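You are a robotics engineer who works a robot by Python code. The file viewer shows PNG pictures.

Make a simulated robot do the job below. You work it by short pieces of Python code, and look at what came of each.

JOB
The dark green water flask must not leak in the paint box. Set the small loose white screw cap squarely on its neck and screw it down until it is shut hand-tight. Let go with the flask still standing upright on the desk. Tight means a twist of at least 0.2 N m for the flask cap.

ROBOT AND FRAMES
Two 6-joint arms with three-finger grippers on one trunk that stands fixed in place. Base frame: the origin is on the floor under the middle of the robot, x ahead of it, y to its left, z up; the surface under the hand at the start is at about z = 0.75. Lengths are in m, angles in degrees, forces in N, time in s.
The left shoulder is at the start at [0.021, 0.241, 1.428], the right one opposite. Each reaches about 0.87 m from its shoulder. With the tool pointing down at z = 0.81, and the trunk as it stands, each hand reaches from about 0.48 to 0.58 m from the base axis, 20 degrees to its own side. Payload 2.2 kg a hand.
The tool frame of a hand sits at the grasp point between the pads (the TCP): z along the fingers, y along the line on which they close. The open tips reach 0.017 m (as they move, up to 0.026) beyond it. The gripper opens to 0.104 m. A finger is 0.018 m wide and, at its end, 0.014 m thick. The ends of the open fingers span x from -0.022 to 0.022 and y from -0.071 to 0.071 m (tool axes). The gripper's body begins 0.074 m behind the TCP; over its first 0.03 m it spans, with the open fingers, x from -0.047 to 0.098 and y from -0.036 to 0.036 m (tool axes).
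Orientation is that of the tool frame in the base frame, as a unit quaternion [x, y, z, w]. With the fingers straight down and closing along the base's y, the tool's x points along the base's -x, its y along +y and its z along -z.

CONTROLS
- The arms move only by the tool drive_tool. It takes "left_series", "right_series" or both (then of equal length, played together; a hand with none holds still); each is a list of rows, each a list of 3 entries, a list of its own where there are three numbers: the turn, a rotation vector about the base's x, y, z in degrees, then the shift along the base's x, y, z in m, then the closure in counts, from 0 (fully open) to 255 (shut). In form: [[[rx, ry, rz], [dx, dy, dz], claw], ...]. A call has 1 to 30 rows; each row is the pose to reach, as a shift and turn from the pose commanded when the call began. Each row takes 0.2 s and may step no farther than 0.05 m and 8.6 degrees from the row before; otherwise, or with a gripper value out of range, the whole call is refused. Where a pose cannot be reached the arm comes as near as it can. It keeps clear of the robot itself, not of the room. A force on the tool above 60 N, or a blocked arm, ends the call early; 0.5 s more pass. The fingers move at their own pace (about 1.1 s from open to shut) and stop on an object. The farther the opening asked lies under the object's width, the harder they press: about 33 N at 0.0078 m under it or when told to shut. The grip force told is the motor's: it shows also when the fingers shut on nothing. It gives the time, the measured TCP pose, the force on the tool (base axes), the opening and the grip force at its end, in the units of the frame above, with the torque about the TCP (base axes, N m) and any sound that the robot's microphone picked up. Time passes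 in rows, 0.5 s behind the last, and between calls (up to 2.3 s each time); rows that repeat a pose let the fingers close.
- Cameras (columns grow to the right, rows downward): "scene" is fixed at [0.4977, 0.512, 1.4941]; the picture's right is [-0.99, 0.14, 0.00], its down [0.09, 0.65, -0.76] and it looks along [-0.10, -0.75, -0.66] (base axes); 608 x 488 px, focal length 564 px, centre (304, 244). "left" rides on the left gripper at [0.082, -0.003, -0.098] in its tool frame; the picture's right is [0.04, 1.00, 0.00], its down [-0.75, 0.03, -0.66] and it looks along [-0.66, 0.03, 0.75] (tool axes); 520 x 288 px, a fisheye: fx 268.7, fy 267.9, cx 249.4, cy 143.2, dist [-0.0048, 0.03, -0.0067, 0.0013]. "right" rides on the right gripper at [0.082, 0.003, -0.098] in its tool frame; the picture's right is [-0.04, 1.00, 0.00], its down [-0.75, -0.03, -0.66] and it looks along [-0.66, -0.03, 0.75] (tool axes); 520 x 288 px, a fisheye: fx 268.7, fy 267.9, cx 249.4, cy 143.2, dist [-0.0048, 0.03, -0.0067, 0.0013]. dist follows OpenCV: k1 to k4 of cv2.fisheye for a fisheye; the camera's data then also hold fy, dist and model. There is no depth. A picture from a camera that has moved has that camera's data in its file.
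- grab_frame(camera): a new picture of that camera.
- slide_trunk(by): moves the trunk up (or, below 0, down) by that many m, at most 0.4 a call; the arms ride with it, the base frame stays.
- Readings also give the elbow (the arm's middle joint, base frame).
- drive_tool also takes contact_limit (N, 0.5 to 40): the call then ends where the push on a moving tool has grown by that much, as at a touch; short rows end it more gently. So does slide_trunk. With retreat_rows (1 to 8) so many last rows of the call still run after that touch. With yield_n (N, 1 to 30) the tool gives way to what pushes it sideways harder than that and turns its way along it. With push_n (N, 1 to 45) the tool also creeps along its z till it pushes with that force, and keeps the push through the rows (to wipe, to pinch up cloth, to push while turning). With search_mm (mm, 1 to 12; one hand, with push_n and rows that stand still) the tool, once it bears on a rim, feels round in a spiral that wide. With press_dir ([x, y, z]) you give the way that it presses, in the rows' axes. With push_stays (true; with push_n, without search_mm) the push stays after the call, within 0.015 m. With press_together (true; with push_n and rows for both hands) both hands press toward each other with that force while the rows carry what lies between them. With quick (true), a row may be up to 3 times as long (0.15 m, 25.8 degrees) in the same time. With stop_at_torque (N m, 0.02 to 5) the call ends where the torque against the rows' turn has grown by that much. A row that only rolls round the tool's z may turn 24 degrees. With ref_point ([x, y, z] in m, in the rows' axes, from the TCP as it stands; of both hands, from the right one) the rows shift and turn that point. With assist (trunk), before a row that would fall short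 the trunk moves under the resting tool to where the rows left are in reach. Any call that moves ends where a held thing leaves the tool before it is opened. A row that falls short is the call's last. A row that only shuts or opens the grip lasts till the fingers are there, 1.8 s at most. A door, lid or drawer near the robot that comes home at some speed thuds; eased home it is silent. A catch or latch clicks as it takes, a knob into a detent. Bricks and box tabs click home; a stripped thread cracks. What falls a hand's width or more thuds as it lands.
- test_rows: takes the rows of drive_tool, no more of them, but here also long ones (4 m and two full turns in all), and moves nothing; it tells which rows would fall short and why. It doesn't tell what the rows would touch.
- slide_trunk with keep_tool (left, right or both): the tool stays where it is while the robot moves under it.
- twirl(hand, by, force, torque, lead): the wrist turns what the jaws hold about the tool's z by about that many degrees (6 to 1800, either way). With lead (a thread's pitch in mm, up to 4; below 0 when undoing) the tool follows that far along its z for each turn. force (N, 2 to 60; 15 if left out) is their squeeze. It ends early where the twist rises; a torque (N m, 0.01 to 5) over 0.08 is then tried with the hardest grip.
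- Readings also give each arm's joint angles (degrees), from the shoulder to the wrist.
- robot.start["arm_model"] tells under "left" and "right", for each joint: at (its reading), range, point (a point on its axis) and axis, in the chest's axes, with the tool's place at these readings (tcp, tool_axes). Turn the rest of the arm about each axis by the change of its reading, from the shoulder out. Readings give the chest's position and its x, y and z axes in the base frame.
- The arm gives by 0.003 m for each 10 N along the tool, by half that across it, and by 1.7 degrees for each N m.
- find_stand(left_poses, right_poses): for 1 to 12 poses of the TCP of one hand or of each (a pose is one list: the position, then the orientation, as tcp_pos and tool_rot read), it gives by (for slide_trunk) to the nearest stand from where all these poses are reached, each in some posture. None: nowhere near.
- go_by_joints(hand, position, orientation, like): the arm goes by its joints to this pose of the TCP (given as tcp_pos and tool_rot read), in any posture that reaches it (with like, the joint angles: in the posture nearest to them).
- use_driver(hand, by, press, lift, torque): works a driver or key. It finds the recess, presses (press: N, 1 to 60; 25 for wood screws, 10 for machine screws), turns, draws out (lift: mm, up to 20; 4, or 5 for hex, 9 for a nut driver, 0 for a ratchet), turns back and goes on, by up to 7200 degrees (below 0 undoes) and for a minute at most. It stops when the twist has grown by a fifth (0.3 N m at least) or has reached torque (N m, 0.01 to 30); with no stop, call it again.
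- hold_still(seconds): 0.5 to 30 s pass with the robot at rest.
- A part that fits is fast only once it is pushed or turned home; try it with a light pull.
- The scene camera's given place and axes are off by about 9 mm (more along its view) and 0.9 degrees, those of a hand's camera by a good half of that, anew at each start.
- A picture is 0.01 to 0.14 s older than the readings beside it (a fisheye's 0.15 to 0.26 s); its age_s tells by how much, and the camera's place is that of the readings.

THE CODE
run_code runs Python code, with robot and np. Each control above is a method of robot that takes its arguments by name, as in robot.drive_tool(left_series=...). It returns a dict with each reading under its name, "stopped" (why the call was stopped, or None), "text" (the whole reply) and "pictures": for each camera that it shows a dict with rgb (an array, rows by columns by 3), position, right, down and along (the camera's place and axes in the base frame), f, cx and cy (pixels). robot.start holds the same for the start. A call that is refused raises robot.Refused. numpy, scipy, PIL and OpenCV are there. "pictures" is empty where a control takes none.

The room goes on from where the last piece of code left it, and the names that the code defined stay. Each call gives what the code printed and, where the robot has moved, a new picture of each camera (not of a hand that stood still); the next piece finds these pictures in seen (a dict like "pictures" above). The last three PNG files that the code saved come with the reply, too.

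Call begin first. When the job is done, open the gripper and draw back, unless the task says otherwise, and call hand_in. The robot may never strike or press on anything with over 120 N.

Request:
begin()

```text
The code runs in /workdir/runs/start0.
time_s: 0.0
left_tcp_pos: [0.5003, 0.2406, 1.0225]
left_tool_rot: [0.001, 1.0, 0.0, 0.0]
left_contact_force: [0.3, -0.3, 0.3]
left_moment: [-0.01, 0.0, 0.03]
left_gripper_width: 0.104
left_gripper_force: 0.0
left_joint angles: [26.2, 0.0, 0.0, 88.1, 0.0, -114.1, 0.0]
left_elbow: [0.1976, 0.2426, 1.1322]
right_tcp_pos: [0.4301, -0.466, 1.0061]
right_tool_rot: [-0.001, 1.0, 0.0, 0.0]
right_contact_force: [-0.5, -0.3, -0.5]
right_moment: [0.0, -0.03, 0.01]
right_gripper_width: 0.1042
right_gripper_force: 0.0
right_joint angles: [13.9, 36.9, 0.0, 89.9, 36.9, -103.6, -0.1]
right_elbow: [0.1139, -0.4458, 1.1691]
trunk travel left (down, up): [-0.62, 0.122]
chest position: [0.001, 0.0007, 1.4279]
chest axes: [[1.0, 0.0002, -0.0035], [-0.0002, 1.0, 0.0001], [0.0035, -0.0001, 1.0]]
at 0 s; pictures: scene, right, left
```

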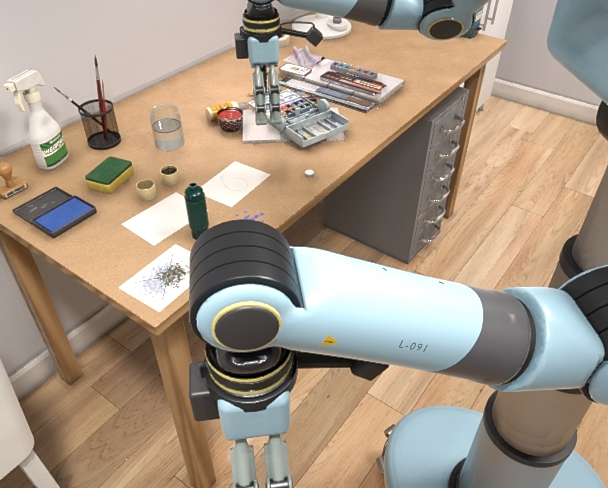

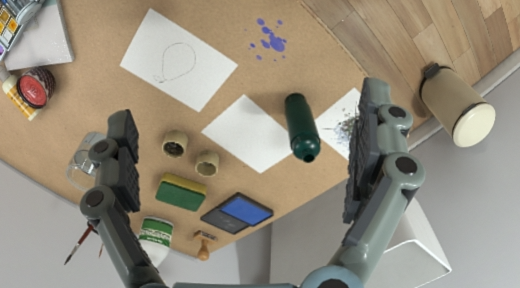

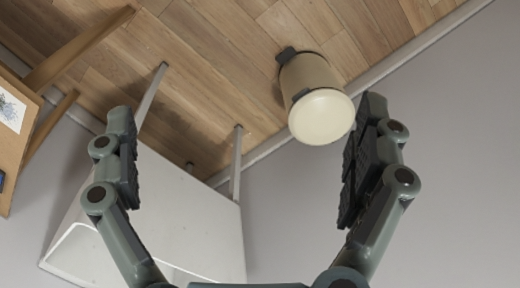

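```python
import cv2, json
from PIL import Image
from scipy.spatial.transform import Rotation as R
S=robot.start
print(S.keys())
for k,p in S['pictures'].items():
    print(k,{a:b for a,b in p.items() if a!='rgb'})
print(S['arm_model'])
def save(img,name,box=None,s=3):
    im=Image.fromarray(img)
    if box: im=im.crop(box)
    im=im.resize((int(im.width*s),int(im.height*s)),Image.BICUBIC); im.save(name)
save(S['pictures']['scene']['rgb'],'a.png',(100,100,380,320),4)
save(S['pictures']['right']['rgb'],'b.png',None,2.5)
save(S['pictures']['scene']['rgb'],'c.png',None,2)
```

```text
dict_keys(['stopped', 'text', 'time_s', 'left_tcp_pos', 'left_tool_rot', 'left_contact_force', 'left_moment', 'left_gripper_width', 'left_gripper_force', 'left_joint angles', 'left_elbow', 'right_tcp_pos', 'right_tool_rot', 'right_contact_force', 'right_moment', 'right_gripper_width', 'right_gripper_force', 'right_joint angles', 'right_elbow', 'trunk travel left (down, up)', 'chest position', 'chest axes', 'pictures', 'arm_model'])
scene {'position': array([0.4977, 0.512 , 1.4941]), 'right': array([-0.9906,  0.1366,  0.    ]), 'down': array([ 0.0895,  0.6489, -0.7556]), 'along': array([-0.1032, -0.7485, -0.655 ]), 'f': 564.1, 'cx': 304.0, 'cy': 244.0, 'age_s': 0.12}
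right {'position': array([ 0.3492, -0.464 ,  1.1043]), 'right': array([3.900e-02, 9.992e-01, 4.000e-04]), 'down': array([ 0.7536, -0.0296,  0.6566]), 'along': array([ 0.6561, -0.0253, -0.7542]), 'f': 268.7, 'cx': 249.4, 'cy': 143.2, 'fy': 267.9, 'dist': array([-0.0048,  0.03  , -0.0067,  0.0013]), 'model': 'fisheye', 'age_s': 0.235}
left {'position': array([0.4202, 0.2384, 1.1207]), 'right': array([-0.0389,  0.9993,  0.0011]), 'down': array([0.7539, 0.0286, 0.6564]), 'along': array([ 0.6559,  0.0263, -0.7544]), 'f': 268.7, 'cx': 249.4, 'cy': 143.2, 'fy': 267.9, 'dist': array([-0.0048,  0.03  , -0.0067,  0.0013]), 'model': 'fisheye', 'age_s': 0.198}
{'left': {'at': [26.19, 0.0, 0.0, 88.08, 0.0, -114.08, 0.0], 'range': [[-66.0, 170.0], [-23.0, 147.0], [0.0, 0.0], [2.0, 144.0], [-164.0, 164.0], [-115.0, 115.0], [-172.0, 172.0]], 'point': [[0.0195, 0.1704, 0.0002], [0.0195, 0.2413, 0.0002], [0.065, 0.2413, -0.0922], [0.1983, 0.2413, -0.2943], [0.3033, 0.2413, -0.2803], [0.4996, 0.2413, -0.1917], [0.4998, 0.2413, -0.2467]], 'axis': [[0.0, -1.0, 0.0001], [0.8972, 0.0, 0.4416], [0.0, 0.0, 0.0], [0.0, -1.0, 0.0001], [-0.9115, 0.0, -0.4112], [0.0, -1.0, 0.0], [-0.0036, 0.0, 1.0]], 'slides': [False, False, False, False, False, False, False], 'tcp': [0.5004, 0.2413, -0.4039], 'tool_axes': [[-1.0, 0.0, -0.0036], [0.0, 1.0, 0.0], [0.0036, 0.0, -1.0]]}, 'right': {'at': [13.85, 36.92, 0.0, 89.89, 36.88, -103.61, -0.13], 'range': [[-66.0, 170.0], [-23.0, 147.0], [0.0, 0.0], [2.0, 144.0], [-164.0, 164.0], [-115.0, 115.0], [-172.0, 172.0]], 'point': [[0.0195, -0.1701, 0.0003], [0.0195, -0.241, 0.0003], [0.0392, -0.3029, -0.0796], [0.1148, -0.4472, -0.2588], [0.2191, -0.4656, -0.2583], [0.4283, -0.4659, -0.2069], [0.4284, -0.4659, -0.2619]], 'axis': [[0.0, -1.0, 0.0001], [-0.9708, 0.0, -0.2398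], [0.0, 0.0, 0.0], [-0.144, -0.7994, 0.5832], [0.9712, -0.0012, 0.2383], [-0.0013, -1.0, 0.0005], [0.0031, -0.0005, -1.0]], 'slides': [False, False, False, False, False, False, False], 'tcp': [0.4289, -0.466, -0.4191], 'tool_axes': [[-1.0, -0.0009, -0.0031], [-0.0009, 1.0, -0.0005], [0.0031, -0.0005, -1.0]]}}
at 0 s; pictures: a.png, b.png, c.png
```

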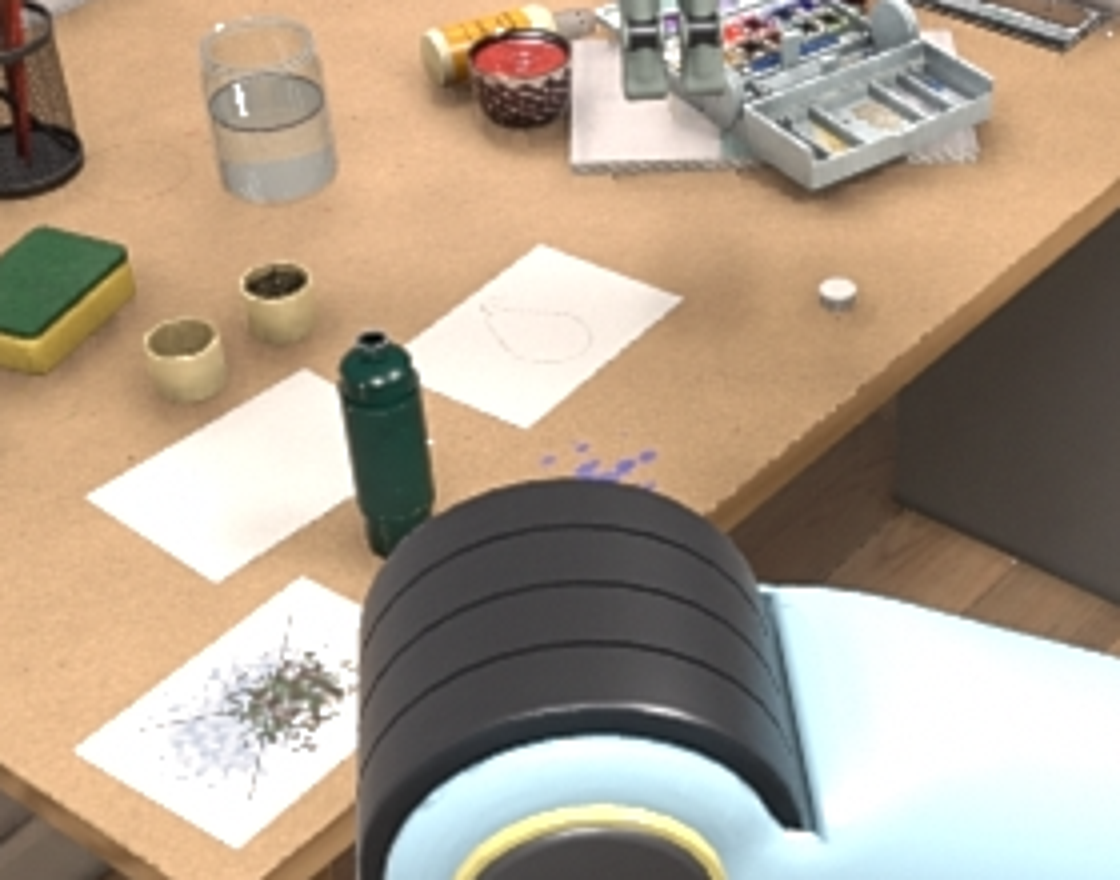

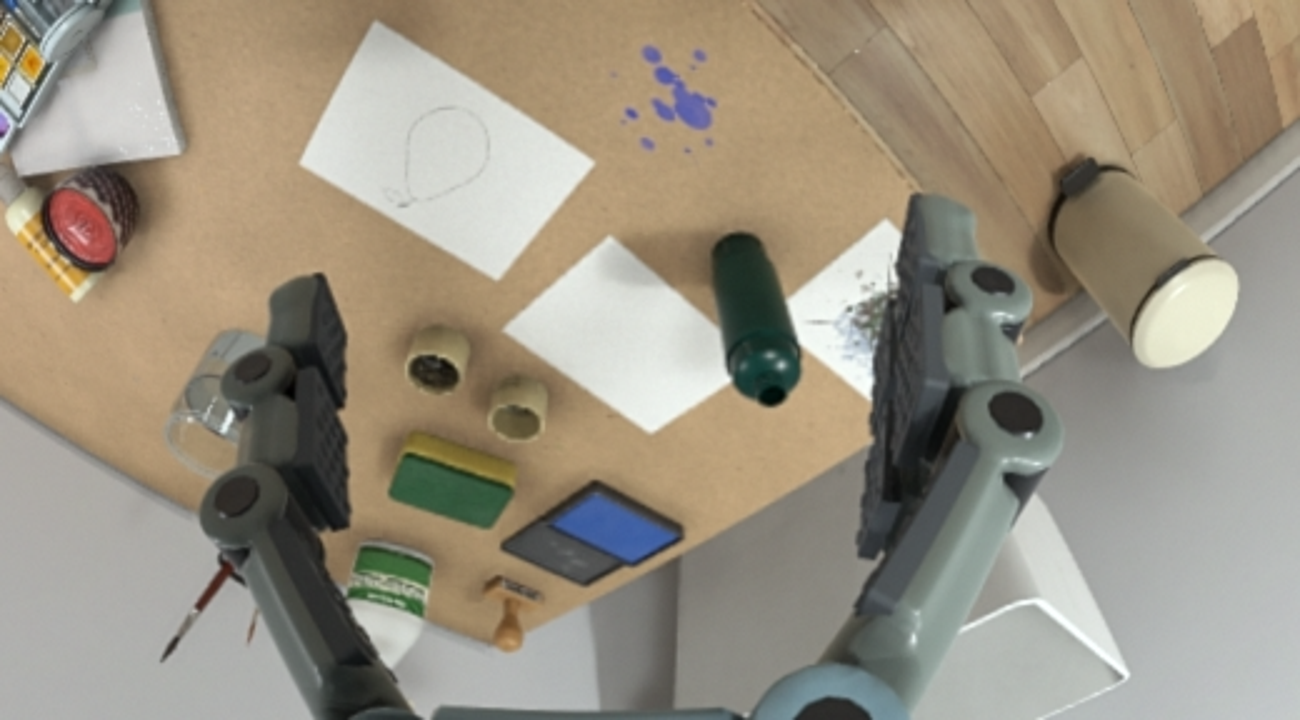

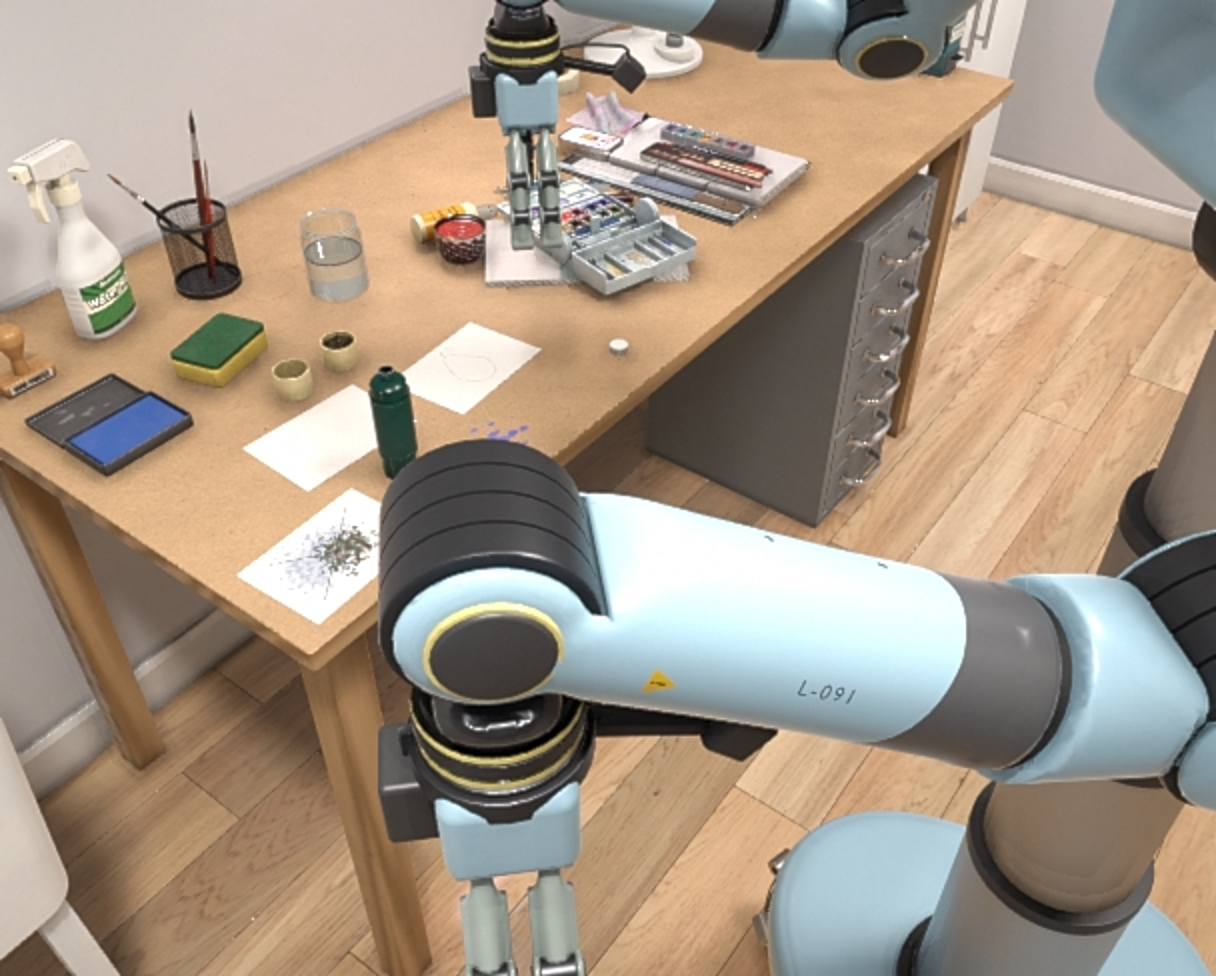

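```python
def ray(p,u,v):
    if p.get('model')=='fisheye':
        K=np.array([[p['f'],0,p['cx']],[0,p['fy'],p['cy']],[0,0,1.]])
        xy=cv2.fisheye.undistortPoints(np.array([[[u,v]]],float),K,np.array(p['dist'],float))[0,0]
    else: xy=[(u-p['cx'])/p['f'],(v-p['cy'])/p['f']]
    d=xy[0]*p['right']+xy[1]*p['down']+p['along']
    return np.array(p['position']),d/np.linalg.norm(d)
def proj(p,X):
    X=np.atleast_2d(X)-p['position']
    c=np.stack([X@p['right'],X@p['down'],X@p['along']],1)
    if p.get('model')=='fisheye':
        r=np.hypot(c[:,0],c[:,1]); th=np.arctan2(r,c[:,2]); k=p['dist']
        td=th*(1+k[0]*th**2+k[1]*th**4+k[2]*th**6+k[3]*th**8)
        s=td/np.maximum(r,1e-12)
        return np.stack([p['cx']+p['f']*c[:,0]*s,p['cy']+p['fy']*c[:,1]*s],1)
    return np.stack([p['cx']+p['f']*c[:,0]/c[:,2],p['cy']+p['f']*c[:,1]/c[:,2]],1)
def onz(p,u,v,z):
    o,d=ray(p,u,v); return o+d*(z-o[2])/d[2]
def tri(rs):
    A=np.zeros((3,3));b=np.zeros(3)
    for o,d in rs:
        M=np.eye(3)-np.outer(d,d);A+=M;b+=M@o
    X=np.linalg.solve(A,b)
    return X,[np.linalg.norm(np.cross(X-o,d)) for o,d in rs]
sc=S['pictures']['scene'];rc=S['pictures']['right']
print('neck',tri([ray(sc,100+373/4,100+340/4),ray(rc,770/2.5,395/2.5)]))
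for a,b in [((542,244),(301,163)),((684,298),(376,20)),((527,428),(595,162)),((87,496),(652,434)),((305,368),(504,329)),((218,582),(0,0))]:
    print(tri([ray(sc,100+a[0]/4,100+a[1]/4),ray(rc,b[0]/2.5,b[1]/2.5)]), onz(sc,100+a[0]/4,100+a[1]/4,.75))
print('cap',onz(sc,100+837/4,100+290/4,.762))
print('base',onz(rc,738/2.5,250/2.5,.75))
for u,v in [(157,329),(505,42),(0,225),(325,195)]: print(onz(sc,u,v,.75))
```

```text
neck (array([ 0.58468807, -0.40047948,  0.86872055]), [np.float64(0.002454812757954884), np.float64(0.0024548127579546762)])
(array([ 0.49953679, -0.67334509,  0.74192082]), [np.float64(0.0044377454286874205), np.float64(0.004437745428687413)]) [ 0.50306657 -0.66548978  0.75      ]
(array([ 0.4181172 , -0.60289793,  0.74314454]), [np.float64(0.0047944697059670305), np.float64(0.0047944697059669585)]) [ 0.42317629 -0.59564783  0.75      ]
(array([ 0.51601504, -0.48815956,  0.7425155 ]), [np.float64(0.004308061379320617), np.float64(0.004308061379320755)]) [ 0.51958373 -0.48173783  0.75      ]
(array([ 0.74971973, -0.45793985,  0.74333098]), [np.float64(0.003855653899127353), np.float64(0.0038556538991271656)]) [ 0.75078794 -0.4541051   0.75      ]
(array([ 0.63916585, -0.5604419 ,  0.74230765]), [np.float64(0.0043356186742222295), np.float64(0.004335618674222286)]) [ 0.64120433 -0.5548674   0.75      ]
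(array([0.4106494 , 0.69587051, 1.88579195]), [np.float64(0.18363125599307079), np.float64(0.18363125599307087)]) [ 0.67842282 -0.37476537  0.75      ]
cap [ 0.33567768 -0.57389163  0.762     ]
base [ 0.5707564  -0.40107186  0.75      ]
[ 0.66070553 -0.15222083  0.75      ]
[-0.44730617 -1.29236829  0.75      ]
[ 1.00314111 -0.48553685  0.75      ]
[ 0.31103053 -0.49775856  0.75      ]
at 0 s; pictures: none, as the robot has not moved
```

```python
def side_rot(yaw,pitch,camup=True):
    # tool z: heading yaw (deg), pitched down by pitch
    a=np.radians(yaw);p=np.radians(pitch)
    z=np.array([np.cos(a)*np.cos(p),np.sin(a)*np.cos(p),-np.sin(p)])
    x=np.array([np.cos(a)*np.sin(p),np.sin(a)*np.sin(p),np.cos(p)])
    if not camup: x=-x
    y=np.cross(z,x)
    return R.from_matrix(np.stack([x,y,z],1))
def down_rot(yaw):
    return R.from_euler('z',yaw,degrees=True)*R.from_quat([0,1,0,0])
for F in [(0.58,-0.40),(0.55,-0.37),(0.57,-0.33),(0.52,-0.35)]:
  for yaw,pitch in [(-50,0),(-50,15),(-50,30),(-65,15),(-35,15)]:
    lp=[[F[0],F[1],0.81]+list(side_rot(yaw,pitch).as_quat())]
    rp=[[F[0],F[1],0.88]+list(down_rot(0).as_quat())]
    try:
        r=robot.find_stand(left_poses=lp,right_poses=rp); print(F,yaw,pitch,r['text'])
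    except Exception as e: print(F,yaw,pitch,'ERR',e)
```

```text
(0.58, -0.4) -50 0 by: None
(0.58, -0.4) -50 15 by: None
(0.58, -0.4) -50 30 by: None
(0.58, -0.4) -65 15 by: None
(0.58, -0.4) -35 15 by: None
(0.55, -0.37) -50 0 by: None
(0.55, -0.37) -50 15 by: None
(0.55, -0.37) -50 30 by: None
(0.55, -0.37) -65 15 by: None
(0.55, -0.37) -35 15 by: None
(0.57, -0.33) -50 0 by: None
(0.57, -0.33) -50 15 by: None
(0.57, -0.33) -50 30 by: None
(0.57, -0.33) -65 15 by: None
(0.57, -0.33) -35 15 by: None
(0.52, -0.35) -50 0 by: None
(0.52, -0.35) -50 15 by: None
(0.52, -0.35) -50 30 by: None
(0.52, -0.35) -65 15 by: None
(0.52, -0.35) -35 15 by: None
at 0 s; pictures: scene
```

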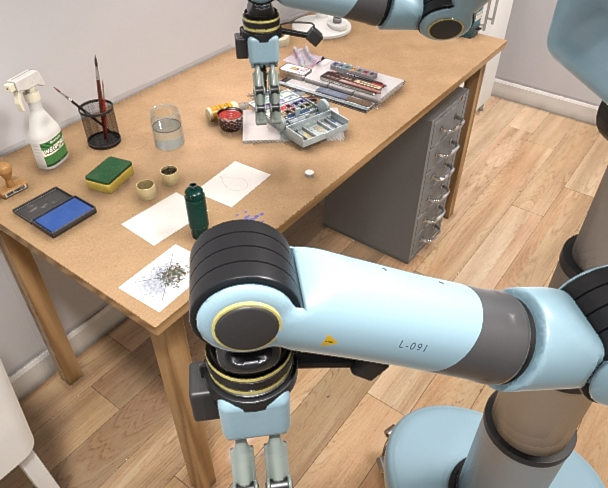

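```python
for F in [(0.58,-0.40),(0.335,-0.575),(0.57,-0.30),(0.5,-0.35)]:
  for z in (0.77,0.88):
    r=robot.find_stand(right_poses=[[F[0],F[1],z]+list(down_rot(0).as_quat())]); print('R',F,z,r['text'])
for F in [(0.58,-0.40),(0.57,-0.30),(0.5,-0.35),(0.62,-0.23),(0.45,-0.40)]:
  for yaw,pitch in [(-50,0),(-50,20),(-50,40),(-70,10),(-90,10),(-30,10)]:
    lp=[[F[0],F[1],0.81]+list(side_rot(yaw,pitch).as_quat())]
    r=robot.find_stand(left_poses=lp); print('L',F,yaw,pitch,r['text'])
```

```text
R (0.58, -0.4) 0.77 by: -0.3
R (0.58, -0.4) 0.88 by: -0.2
R (0.335, -0.575) 0.77 by: -0.2
R (0.335, -0.575) 0.88 by: -0.1
R (0.57, -0.3) 0.77 by: -0.2
R (0.57, -0.3) 0.88 by: -0.2
R (0.5, -0.35) 0.77 by: -0.2
R (0.5, -0.35) 0.88 by: -0.1
L (0.58, -0.4) -50 0 by: None
L (0.58, -0.4) -50 20 by: None
L (0.58, -0.4) -50 40 by: None
L (0.58, -0.4) -70 10 by: None
L (0.58, -0.4) -90 10 by: None
L (0.58, -0.4) -30 10 by: None
L (0.57, -0.3) -50 0 by: None
L (0.57, -0.3) -50 20 by: None
L (0.57, -0.3) -50 40 by: None
L (0.57, -0.3) -70 10 by: None
L (0.57, -0.3) -90 10 by: None
L (0.57, -0.3) -30 10 by: None
L (0.5, -0.35) -50 0 by: None
L (0.5, -0.35) -50 20 by: None
L (0.5, -0.35) -50 40 by: None
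L (0.5, -0.35) -70 10 by: None
L (0.5, -0.35) -90 10 by: None
L (0.5, -0.35) -30 10 by: None
L (0.62, -0.23) -50 0 by: None
L (0.62, -0.23) -50 20 by: None
L (0.62, -0.23) -50 40 by: None
L (0.62, -0.23) -70 10 by: None
L (0.62, -0.23) -90 10 by: None
L (0.62, -0.23) -30 10 by: None
L (0.45, -0.4) -50 0 by: None
L (0.45, -0.4) -50 20 by: None
L (0.45, -0.4) -50 40 by: None
L (0.45, -0.4) -70 10 by: None
L (0.45, -0.4) -90 10 by: None
L (0.45, -0.4) -30 10 by: None
at 0 s; pictures: scene
```

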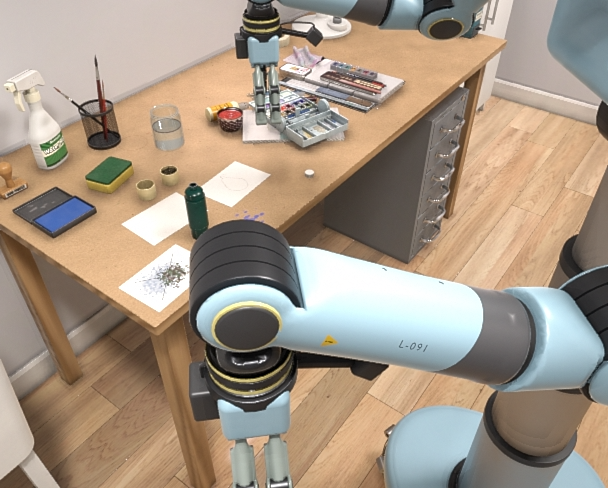

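```python
from scipy.optimize import least_squares
AM=S['arm_model']
def fk(hand,q,full=False):
    m=AM[hand]; Rm=np.eye(3); t=np.zeros(3); pts=[]
    for i in range(7):
        ax=np.array(m['axis'][i],float); p=np.array(m['point'][i])
        pts.append(Rm@p+t)
        if np.linalg.norm(ax)<.5: continue
        Ri=R.from_rotvec(ax/np.linalg.norm(ax)*np.radians(q[i]-m['at'][i])).as_matrix()
        t=Rm@(p-Ri@p)+t; Rm=Rm@Ri
    P=Rm@np.array(m['tcp'])+t; A=Rm@np.array(m['tool_axes']).T
    return (P,A,pts) if full else (P,A)
def ik(hand,P,Rt,cp,cA=np.eye(3),q0=None):
    m=AM[hand]; Pc=cA.T@(np.array(P)-cp); Ac=cA.T@Rt.as_matrix()
    idx=[0,1,3,4,5,6]; lo=np.array([m['range'][i][0] for i in idx]); hi=np.array([m['range'][i][1] for i in idx])
    def full(x):
        q=np.zeros(7); q[idx]=x; return q
    def res(x):
        p,A=fk(hand,full(x)); return np.r_[(p-Pc)*10,R.from_matrix(A@Ac.T).as_rotvec()]
    x0=np.clip(np.array(q0 if q0 is not None else m['at'],float)[idx],lo+1e-3,hi-1e-3)
    s=least_squares(res,x0,bounds=(lo,hi),x_scale=50)
    return full(s.x).round(1),round(float(np.linalg.norm(s.fun)),4)
def show(r,keys=None):
    print(r['text'])
r=robot.slide_trunk(by=-0.1); show(r); last=r
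```

```text
time_s: 1.8
left_tcp_pos: [0.5018, 0.2416, 0.9218]
left_tool_rot: [0.001, 1.0, 0.0, 0.0]
left_contact_force: [0.0, 0.5, 0.2]
left_moment: [0.0, -0.03, -0.02]
left_gripper_width: 0.104
left_gripper_force: 0.1
left_joint angles: [26.4, 0.0, 0.0, 88.7, 0.0, -114.2, 0.0]
left_elbow: [0.2009, 0.2419, 1.0313]
right_tcp_pos: [0.4295, -0.4661, 0.9079]
right_tool_rot: [0.0, 1.0, 0.0, 0.0]
right_contact_force: [-0.1, -0.4, -0.5]
right_moment: [0.02, 0.04, 0.03]
right_gripper_width: 0.1042
right_gripper_force: 0.2
right_joint angles: [13.9, 37.3, 0.0, 90.5, 37.4, -103.4, 0.3]
right_elbow: [0.1163, -0.4511, 1.07]
trunk travel left (down, up): [-0.52, 0.222]
chest position: [0.0056, -0.0002, 1.3283]
chest axes: [[0.9999, 0.0, -0.0152], [0.0, 1.0, 0.0], [0.0152, 0.0, 0.9999]]
at 2 s; pictures: scene, right, left
```

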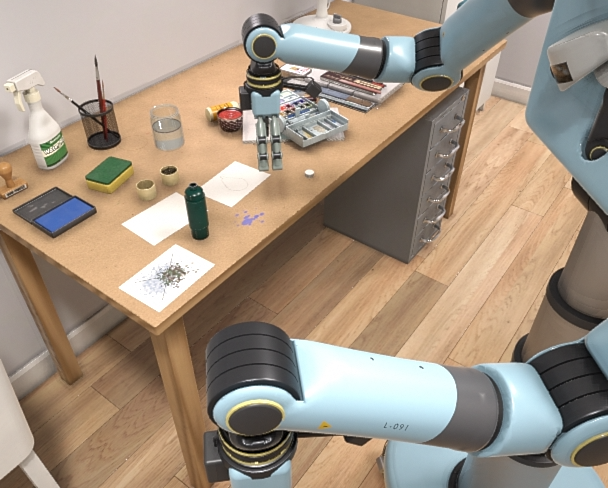

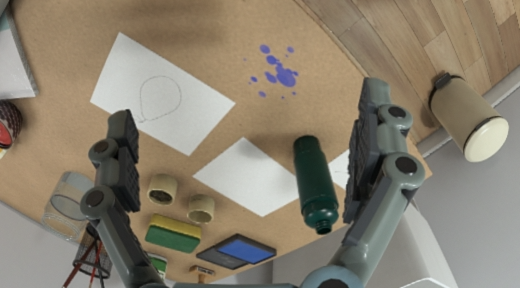

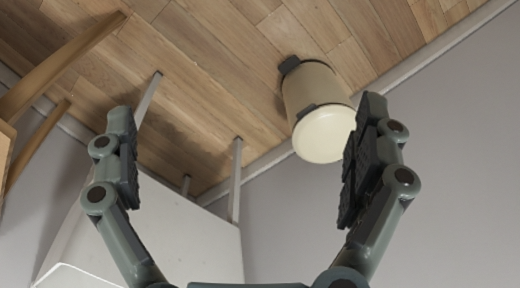

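```python
P1=dict(seen)
save(seen['right']['rgb'],'a.png',(260,120,380,250),8)
save(seen['scene']['rgb'],'b.png',(170,160,330,250),8)
for cz in (1.33,1.25,1.2,1.15,1.1):
    cp=np.array([0.006,0,cz])
    print('cz',cz)
    for P in [(0.335,-0.575,0.765),(0.335,-0.575,0.85),(0.58,-0.40,0.84),(0.58,-0.40,0.87),(0.58,-0.40,0.92)]:
        print('  R',P,ik('right',P,down_rot(0),cp))
for cz in (1.25,1.15):
    cp=np.array([0.006,0,cz])
    for P in [(0.5,-0.1,0.83),(0.5,-0.15,0.83),(0.55,-0.15,0.83),(0.6,-0.15,0.83),(0.55,-0.2,0.83),(0.62,-0.21,0.81)]:
        for yaw,pitch in [(-60,10),(-80,10)]:
            print(cz,'  L',P,yaw,ik('left',P,side_rot(yaw,pitch),cp,q0=[30,-15,0,60,80,-50,0]),ik('left',P,side_rot(yaw,pitch),cp,q0=[30,-15,0,60,-80,50,0]))
        print(cz,'  R',ik('right',np.array(P)+[0,0,.07],down_rot(0),cp))
```

```text
cz 1.33
  R (0.335, -0.575, 0.765) (array([ -1.3,  44. ,   0. ,  69.8,  46.1, -74.4, -14.4]), 0.0)
  R (0.335, -0.575, 0.85) (array([ -7.9,  56.2,   0. ,  84.9,  56.9, -79.3,  -4.3]), 0.0)
  R (0.58, -0.4, 0.84) (array([ 43.3,  15.3,   0. ,  40.5,  11.1, -84.9, -11.6]), 0.0)
  R (0.58, -0.4, 0.87) (array([ 42.1,  16. ,   0. ,  47.9,  11.8, -91.1, -10.6]), 0.0)
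  R (0.58, -0.4, 0.92) (array([ 42.1,  17. ,   0. ,  56.7,  12.7, -99.8,  -9.4]), 0.0)
cz 1.25
  R (0.335, -0.575, 0.765) (array([ -7.5,  55.4,   0. ,  84.2,  56.2, -79.2,  -4.9]), 0.0)
  R (0.335, -0.575, 0.85) (array([-15.6,  73.6,   0. ,  94.6,  72.4, -75.8,   4.6]), 0.0)
  R (0.58, -0.4, 0.84) (array([ 42.1,  17. ,   0. ,  56.7,  12.7, -99.8,  -9.4]), 0.0)
  R (0.58, -0.4, 0.87) (array([  42.9,   17.6,    0. ,   60.5,   13.2, -104.5,   -8.8]), 0.0)
  R (0.58, -0.4, 0.92) (array([  45.4,   18.4,    0. ,   65.3,   13.8, -111.6,   -8.2]), 0.0)
cz 1.2
  R (0.335, -0.575, 0.765) (array([-11.5,  64.8,   0. ,  90.8,  64.6, -78.9,   0.7]), 0.0)
  R (0.335, -0.575, 0.85) (array([-23.5,  90. ,   0. ,  97.2,  87.1, -68.9,   7.8]), 0.0435)
  R (0.58, -0.4, 0.84) (array([  43.8,   18. ,    0. ,   62.7,   13.5, -107.4,   -8.5]), 0.0)
  R (0.58, -0.4, 0.87) (array([  45.4,   18.4,    0. ,   65.3,   13.8, -111.6,   -8.2]), 0.0)
  R (0.58, -0.4, 0.92) (array([  46.4,   20.2,    0. ,   71.7,   17.2, -115. ,   -6.5]), 0.0864)
cz 1.15
  R (0.335, -0.575, 0.765) (array([-18.7,  79. ,   0. ,  96. ,  77.1, -72.6,   6.2]), 0.0)
  R (0.335, -0.575, 0.85) (array([-15.1,  90. ,   0. ,  97.3,  88.6, -81. ,   7.5]), 0.116)
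  R (0.58, -0.4, 0.84) (array([  46.6,   18.7,    0. ,   66.6,   13.9, -114.2,   -8. ]), 0.0)
  R (0.58, -0.4, 0.87) (array([  46.4,   20.2,    0. ,   71.7,   17.2, -115. ,   -6.5]), 0.0864)
  R (0.58, -0.4, 0.92) (array([  46. ,   24. ,    0. ,   80. ,   25.4, -115. ,   -2.6]), 0.2331)
cz 1.1
  R (0.335, -0.575, 0.765) (array([-21. ,  90. ,   0. ,  97.3,  87.6, -72.7,   7.6]), 0.0689)
  R (0.335, -0.575, 0.85) (array([ -6.8,  90. ,   0. ,  97.4,  89.9, -91.4,   7.4]), 0.1565)
  R (0.58, -0.4, 0.84) (array([  46.1,   21.7,    0. ,   75.4,   20.3, -115. ,   -5. ]), 0.1501)
  R (0.58, -0.4, 0.87) (array([  46. ,   24. ,    0. ,   80. ,   25.4, -115. ,   -2.6]), 0.2331)
  R (0.58, -0.4, 0.92) (array([  47.4,   27.7,    0. ,   85. ,   33.5, -115. ,    1.4]), 0.3483)
1.25   L (0.5, -0.1, 0.83) -60 (array([  5.5, -21. ,   0. ,  76.4,  61.7, -54.5,  88.3]), 0.0) (array([   5.5,  -21. ,    0. ,   76.5, -118.3,   54.5,  -91.6]), 0.0)
1.25   L (0.5, -0.1, 0.83) -80 (array([ 18.3, -15.1,   0. ,  61.8,  67.9, -71.7,  83.8]), 0.0) (array([  18.3,  -15.1,    0. ,   61.8, -112.1,   71.7,  -96.2]), 0.0)
1.25   R (array([  27.1,  -23. ,    0. ,   91.5,  -23.7, -115. ,   -0.8]), 0.0667)
1.25   L (0.5, -0.15, 0.83) -60 (array([ 10.8, -23. ,   0. ,  65.2,  67.2, -54.6,  80.7]), 0.1131) (array([  10.8,  -23. ,    0. ,   65.3, -112.8,   54.5,  -99.3]), 0.1127)
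1.25   L (0.5, -0.15, 0.83) -80 (array([ 20.4, -19.9,   0. ,  56.2,  64.8, -67.5,  81.6]), 0.0) (array([  20.4,  -19.9,    0. ,   56.2, -115.2,   67.5,  -98.4]), 0.0)
1.25   R (array([  25.2,  -17.3,    0. ,   96.5,  -20.5, -115. ,   -3.3]), 0.1233)
1.25   L (0.55, -0.15, 0.83) -60 (array([ 17.8, -23. ,   0. ,  58. ,  65.1, -47.1,  83. ]), 0.0043) (array([  17.8,  -23. ,    0. ,   58. , -114.9,   47.1,  -96.9]), 0.004)
1.25   L (0.55, -0.15, 0.83) -80 (array([ 34.3, -17.4,   0. ,  35. ,  72.9, -63.3,  73.9]), 0.0) (array([  34.3,  -17.4,    0. ,   35. , -107.1,   63.2, -106.1]), 0.0)
1.25   R (array([  36.5,  -12.3,    0. ,   79.3,  -11.2, -115. ,    2.4]), 0.022)
1.25   L (0.6, -0.15, 0.83) -60 (array([ 30.7, -20.3,   0. ,  39.4,  75.8, -43. ,  75.2]), 0.0) (array([  30.7,  -20.3,    0. ,   39.4, -104.2,   43. , -104.8]), 0.0)
1.25   L (0.6, -0.15, 0.83) -80 (array([ 49.2, -16.7,   0. ,  10.5,  81.7, -54.4,  63.2]), 0.115) (array([  49.2,  -16.7,    0. ,   10.5,  -98.3,   54.4, -116.8]), 0.115)
1.25   R (array([  46.5,  -10.1,    0. ,   61.8,   -7.3, -108.6,    5. ]), 0.0)
1.25   L (0.55, -0.2, 0.83) -60 (array([ 29.8, -23. ,   0. ,  34.6,  81.9, -47.9,  65.9]), 0.1585) (array([  29.8,  -23. ,    0. ,   34.7,  -98.2,   47.8, -114.1]), 0.1582)
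1.25   L (0.55, -0.2, 0.83) -80 (array([ 46.4, -20.9,   0. ,  10.5,  82.1, -55.5,  60.4]), 0.0053) (array([  46.4,  -20.9,    0. ,   10.5,  -97.9,   55.5, -119.6]), 0.0053)
1.25   R (array([  35.2,   -5.9,    0. ,   82.6,   -5.7, -115. ,    0.7]), 0.0566)
1.25   L (0.62, -0.21, 0.81) -60 (array([ 47. , -23. ,   0. ,   8.8,  93.5, -34. ,  55.5]), 0.2283) (array([  47. ,  -23. ,    0. ,    8.8,  -86.5,   34. , -124.5]), 0.228)
1.25   L (0.62, -0.21, 0.81) -80 (array([ 48.5, -23. ,   0. ,  10.4,  78.1, -37.5,  65. ]), 0.3755) (array([  48.5,  -23. ,    0. ,   10.4, -101.9,   37.5, -114.9]), 0.3755)
1.25   R (array([  49.2,   -3.2,    0. ,   53.9,   -2.1, -103.2,    1.9]), 0.0)
1.15   L (0.5, -0.1, 0.83) -60 (array([  7.4, -23. ,   0. ,  90.2,  55.7, -66.8, 102.3]), 0.1161) (array([   7.4,  -23. ,    0. ,   90.2, -124.3,   66.7,  -77.7]), 0.1158)
1.15   L (0.5, -0.1, 0.83) -80 (array([ 16.5, -18.9,   0. ,  81.8,  59.7, -79.2, 101. ]), 0.0) (array([  16.5,  -18.9,    0. ,   81.8, -120.3,   79.2,  -79. ]), 0.0)
1.15   R (array([  26.8,  -23. ,    0. ,  109.1,  -16.2, -115. ,   -2.8]), 0.4269)
1.15   L (0.5, -0.15, 0.83) -60 (array([ 14.4, -23. ,   0. ,  76.2,  64.5, -68.5,  94.3]), 0.3167) (array([  14.4,  -23. ,    0. ,   76.3, -115.5,   68.5,  -85.7]), 0.3164)
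1.15   L (0.5, -0.15, 0.83) -80 (array([ 19.6, -23. ,   0. ,  73.7,  58.9, -77.1,  96.9]), 0.0651) (array([  19.6,  -23. ,    0. ,   73.7, -121.1,   77.1,  -83.1]), 0.0648)
1.15   R (array([  26.7,  -23. ,    0. ,  110.5,  -29.1, -115. ,  -10.9]), 0.3772)
1.15   L (0.55, -0.15, 0.83) -60 (array([ 20.5, -23. ,   0. ,  70. ,  61. , -61.4,  96.5]), 0.1911) (array([  20.5,  -23. ,    0. ,   70. , -119. ,   61.3,  -83.5]), 0.1908)
1.15   L (0.55, -0.15, 0.83) -80 (array([ 27.8, -21.2,   0. ,  63.2,  59.9, -71.4,  96.2]), 0.0) (array([  27.8,  -21.2,    0. ,   63.2, -120.1,   71.4,  -83.8]), 0.0)
1.15   R (array([  36.1,  -20.6,    0. ,   95.3,  -29.2, -115. ,   -6.4]), 0.3119)
1.15   L (0.6, -0.15, 0.83) -60 (array([ 27. , -23. ,   0. ,  62.3,  57.9, -53.2,  98.5]), 0.0639) (array([  27. ,  -23. ,    0. ,   62.3, -122.1,   53.2,  -81.5]), 0.0636)
1.15   L (0.6, -0.15, 0.83) -80 (array([ 40.4, -18.2,   0. ,  43.3,  67.3, -66.4,  89.3]), 0.0) (array([  40.4,  -18.2,    0. ,   43.4, -112.7,   66.4,  -90.7]), 0.0)
1.15   R (array([  48.3,  -12.7,    0. ,   75.6,  -12.8, -115. ,    2.5]), 0.1927)
1.15   L (0.55, -0.2, 0.83) -60 (array([ 30.5, -23. ,   0. ,  50.2,  72.3, -61.8,  84.7]), 0.3691) (array([  30.5,  -23. ,    0. ,   50.2, -107.7,   61.8,  -95.3]), 0.3688)
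1.15   L (0.55, -0.2, 0.83) -80 (array([ 35.8, -23. ,   0. ,  46.5,  65.8, -68.5,  87.9]), 0.1083) (array([  35.8,  -23. ,    0. ,   46.5, -114.2,   68.5,  -92.1]), 0.108)
1.15   R (array([  34.8,  -13.4,    0. ,   99.1,  -23.4, -115. ,   -7.5]), 0.3623)
1.15   L (0.62, -0.21, 0.81) -60 (array([ 46.8, -23. ,   0. ,  22. ,  83.1, -45.3,  71.6]), 0.1571) (array([  46.7,  -23. ,    0. ,   22.1,  -97. ,   45.3, -108.3]), 0.1568)
1.15   L (0.62, -0.21, 0.81) -80 (array([ 55.9, -22.1,   0. ,  10.5,  78.5, -50.9,  71.7]), 0.0931) (array([  55.9,  -22.1,    0. ,   10.5, -101.5,   50.9, -108.3]), 0.0931)
1.15   R (array([  54. ,   -3.5,    0. ,   62.8,   -2.5, -115. ,    1.7]), 0.0545)
at 2 s; pictures: a.png, b.png
```

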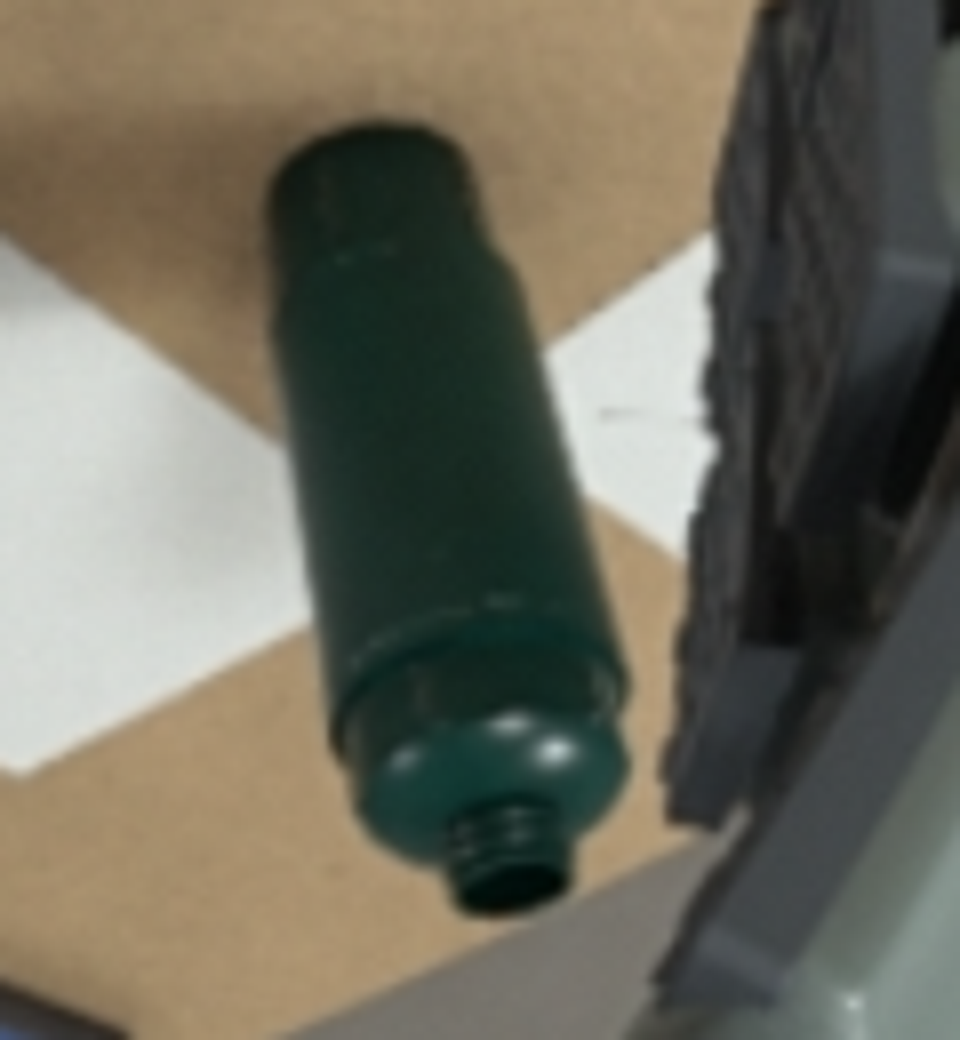

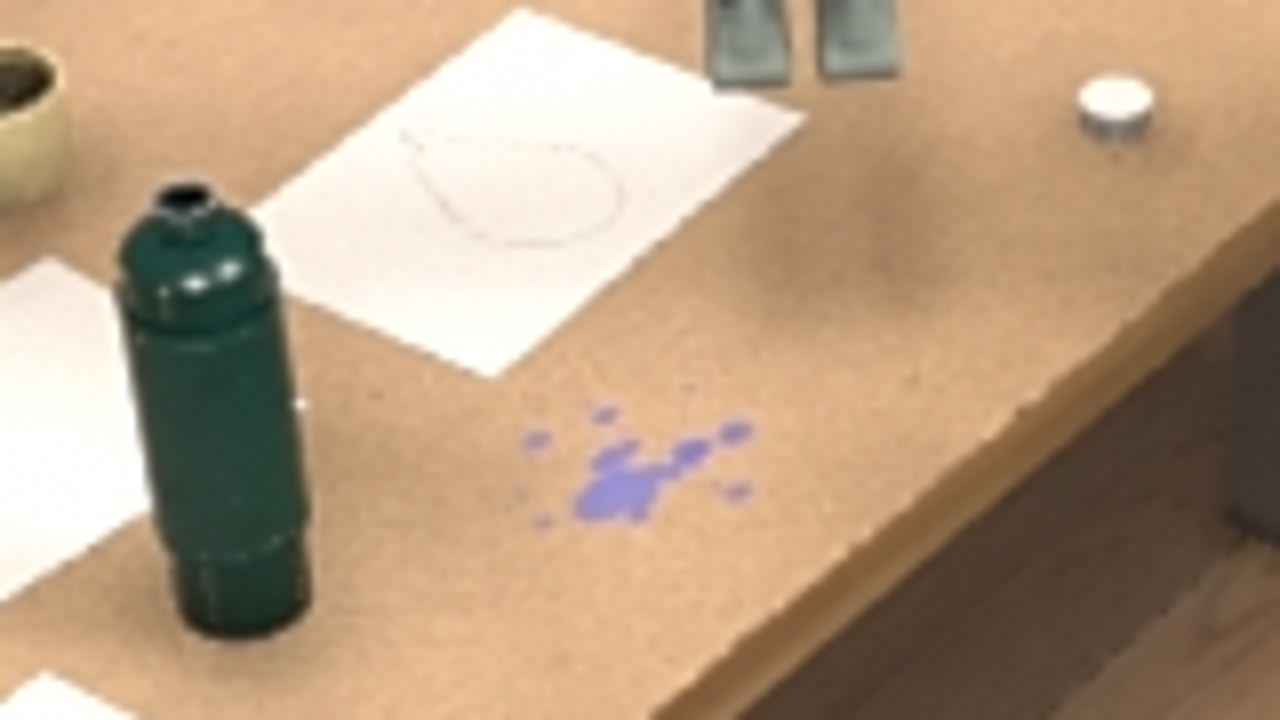

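```python
LOG=[]
def upd(r):
    global last
    last=r; return r
def pose(hand,r=None):
    r=r or last
    return np.array(r[hand+'_tcp_pos']),R.from_quat(r[hand+'_tool_rot'])
GR={'left':0,'right':0}
def brief(r,hands=('right',)):
    s='t=%.1f stopped=%s'%(r['time_s'],r['stopped'])
    for h in hands:
        p,q=pose(h,r)
        s+='\n %s p=%s z=%s x=%s F=%s M=%s w=%.4f gf=%s q=%s'%(h,p.round(4),q.as_matrix()[:,2].round(3),q.as_matrix()[:,0].round(3),r[h+'_contact_force'],r[h+'_moment'],r[h+'_gripper_width'],r[h+'_gripper_force'],r[h+'_joint angles'])
    for l in r['text'].split('\n'):
        k=l.split(':')[0]
        if not (k.startswith('left_') or k.startswith('right_') or k.startswith('chest') or k in('time_s','trunk travel left (down, up)')): s+='\n  | '+l
    print(s)
def rows_to(dp,rv,claw,step=0.03,rstep=7,hold=0,ease=True):
    dp=np.array(dp,float);rv=np.array(rv,float)
    n=max(1,int(np.ceil(max(np.linalg.norm(dp)/step,np.linalg.norm(rv)/rstep))))
    ts=np.arange(1,n+1)/n
    return [[list(map(float,rv*t)),list(map(float,dp*t)),int(claw)] for t in ts]+[[list(map(float,rv)),list(map(float,dp)),int(claw)]]*hold
def rel(hand,dp=(0,0,0),rv=(0,0,0),claw=None,step=0.03,rstep=7,hold=0,quiet=False,**kw):
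    if claw is not None: GR[hand]=claw
    rows=rows_to(dp,rv,GR[hand],step,rstep,hold)
    assert len(rows)<=30,len(rows)
    r=upd(robot.drive_tool(**{hand+'_series':rows},**kw))
    if not quiet: brief(r,(hand,))
    return r
def goto(hand,P,Rt=None,**kw):
    p,q=pose(hand)
    rv=np.degrees((Rt*q.inv()).as_rotvec()) if Rt is not None else np.zeros(3)
    return rel(hand,np.array(P)-p,rv,**kw)
V=[]
def snap(cam='right'):
    r=robot.grab_frame(camera=cam); p=dict(r['pictures'][cam])
    if cam!='scene': p['tcp'],p['rot']=pose(cam)
    p['cam']=cam
    V.append(p); return p
p=snap()
goto('right',(0.335,-0.575,0.86),down_rot(0))
p=snap()
save(p['rgb'],'a.png',None,2.5)
```

```text
t=3.5 stopped=None
 right p=[ 0.3339 -0.5771  0.8593] z=[-0.     0.002 -1.   ] x=[-1.    -0.002 -0.   ] F=[-0.4, 0.0, 0.2] M=[0.04, -0.01, 0.02] w=0.1042 gf=0.1 q=[-7.9, 58.4, 0.0, 86.0, 59.1, -79.2, -3.5]
  | right joints allow a turn about the tool's z of: [170.0, -160.0]
at 3 s; pictures: scene, right, a.png
```

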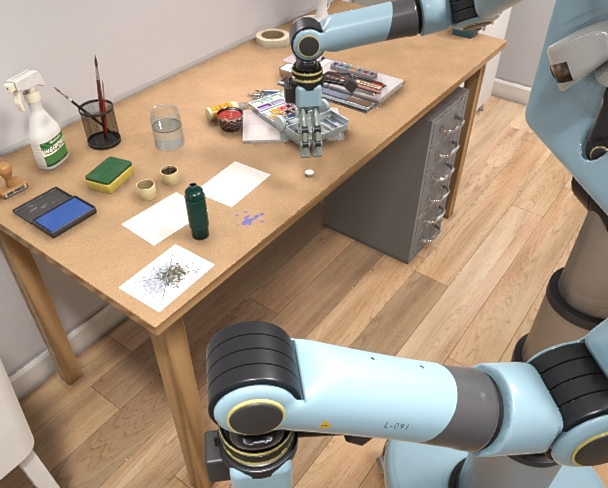

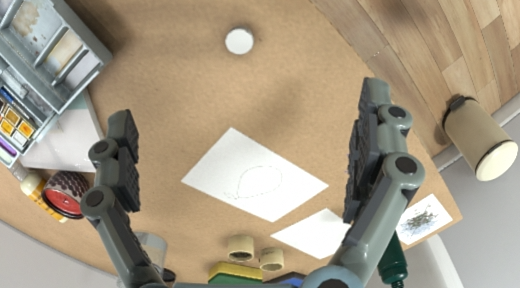

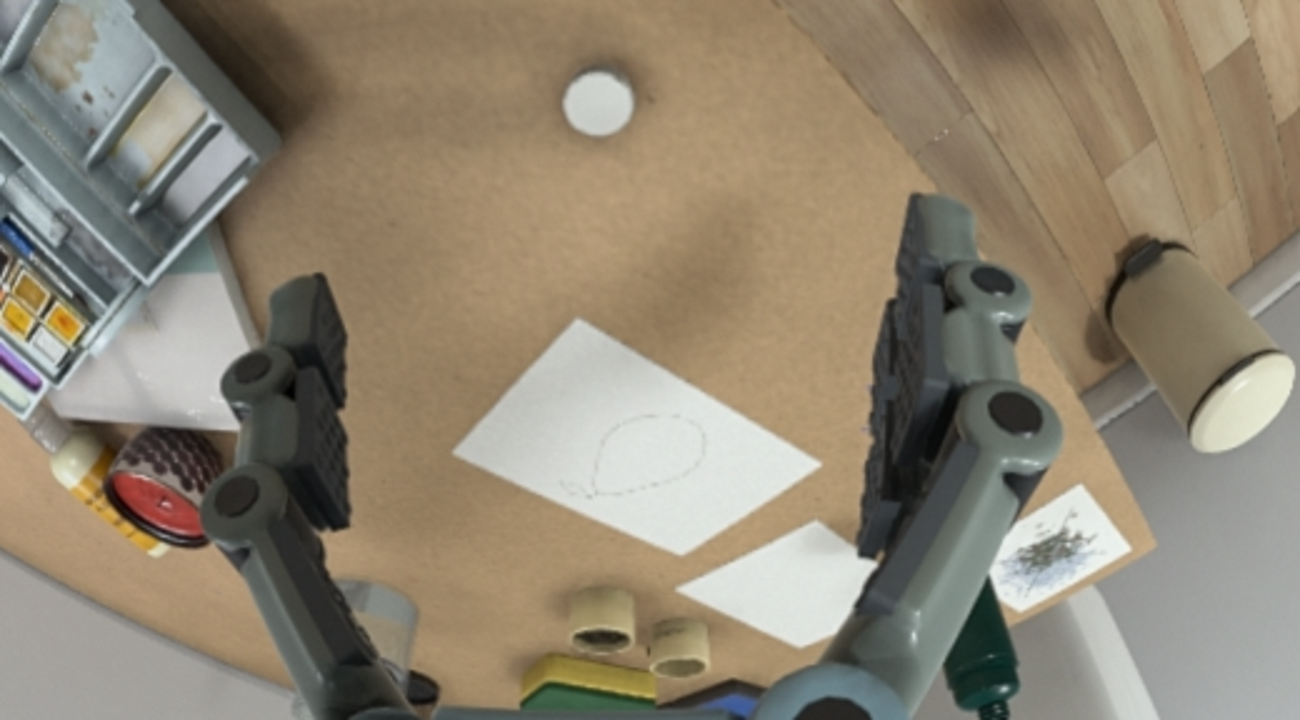

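```python
for yaw,z in [(60,0.86),(120,0.83),(60,0.81),(0,0.81),(-60,0.83),(-120,0.83),(-60,0.86)]:
    goto('right',(0.328,-0.578,z),down_rot(yaw),rstep=8); snap()
ims=[v['rgb'] for v in V[1:]]
Image.fromarray(np.vstack([np.hstack(ims[i:i+2]) for i in range(0,8,2)])).save('a.png')
```

```text
t=5.7 stopped=None
 right p=[ 0.3298 -0.5779  0.8597] z=[ 0.003  0.002 -1.   ] x=[-0.501 -0.865 -0.003] F=[0.0, 0.3, 0.4] M=[-0.02, 0.03, -0.01] w=0.1042 gf=0.0 q=[-9.1, 59.2, 0.0, 87.0, 59.7, -78.3, -62.7]
  | right joints allow a turn about the tool's z of: [230.0, -110.0]
t=7.7 stopped=None
 right p=[ 0.3277 -0.5754  0.829 ] z=[ 0.004 -0.005 -1.   ] x=[ 0.502 -0.865  0.006] F=[0.4, 0.6, -0.7] M=[0.0, 0.01, -0.02] w=0.1042 gf=0.0 q=[-7.8, 54.5, 0.0, 83.2, 55.4, -77.2, -125.7]
  | right joints allow a turn about the tool's z of: [290.0, -40.0]
t=9.8 stopped=None
 right p=[ 0.3279 -0.5786  0.8089] z=[-0.001 -0.003 -1.   ] x=[-0.504 -0.864  0.003] F=[-0.2, 0.2, -0.9] M=[0.02, -0.02, 0.02] w=0.1042 gf=0.0 q=[-5.8, 51.5, 0.0, 79.4, 53.0, -76.8, -68.3]
  | right joints allow a turn about the tool's z of: [240.0, -100.0]
t=11.8 stopped=None
 right p=[ 0.3271 -0.578   0.8123] z=[ 0.006  0.    -1.   ] x=[-1.    -0.004 -0.006] F=[-0.2, 0.2, -0.8] M=[-0.02, 0.03, -0.01] w=0.1042 gf=0.1 q=[-6.2, 51.8, 0.0, 79.9, 53.2, -76.5, -8.3]
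  | right joints allow a turn about the tool's z of: [180.0, -160.0]
t=13.7 stopped=None
 right p=[ 0.3277 -0.5768  0.8285] z=[ 0.006 -0.001 -1.   ] x=[-0.498  0.867 -0.004] F=[0.1, 0.1, 0.6] M=[0.01, 0.01, 0.01] w=0.1042 gf=0.1 q=[-7.5, 54.5, 0.0, 82.8, 55.5, -77.3, 54.3]
  | right joints allow a turn about the tool's z of: [110.0, -220.0]
t=15.7 stopped=None
 right p=[ 0.3282 -0.5775  0.8313] z=[-0.     0.004 -1.   ] x=[0.501 0.865 0.004] F=[-0.4, -0.3, 0.2] M=[0.0, -0.01, 0.02] w=0.1042 gf=0.1 q=[-7.3, 54.8, 0.0, 82.8, 56.1, -77.8, 114.0]
  | right joints allow a turn about the tool's z of: [50.0, -280.0]
t=17.6 stopped=None
 right p=[ 0.3286 -0.5797  0.859 ] z=[-0.002  0.001 -1.   ] x=[-0.508  0.862  0.002] F=[-0.3, 0.3, -0.2] M=[-0.02, 0.0, 0.0] w=0.1042 gf=0.0 q=[-9.3, 59.5, 0.0, 86.5, 60.2, -78.2, 56.4]
  | right joints allow a turn about the tool's z of: [110.0, -230.0]
at 18 s; pictures: scene, right, a.png
```

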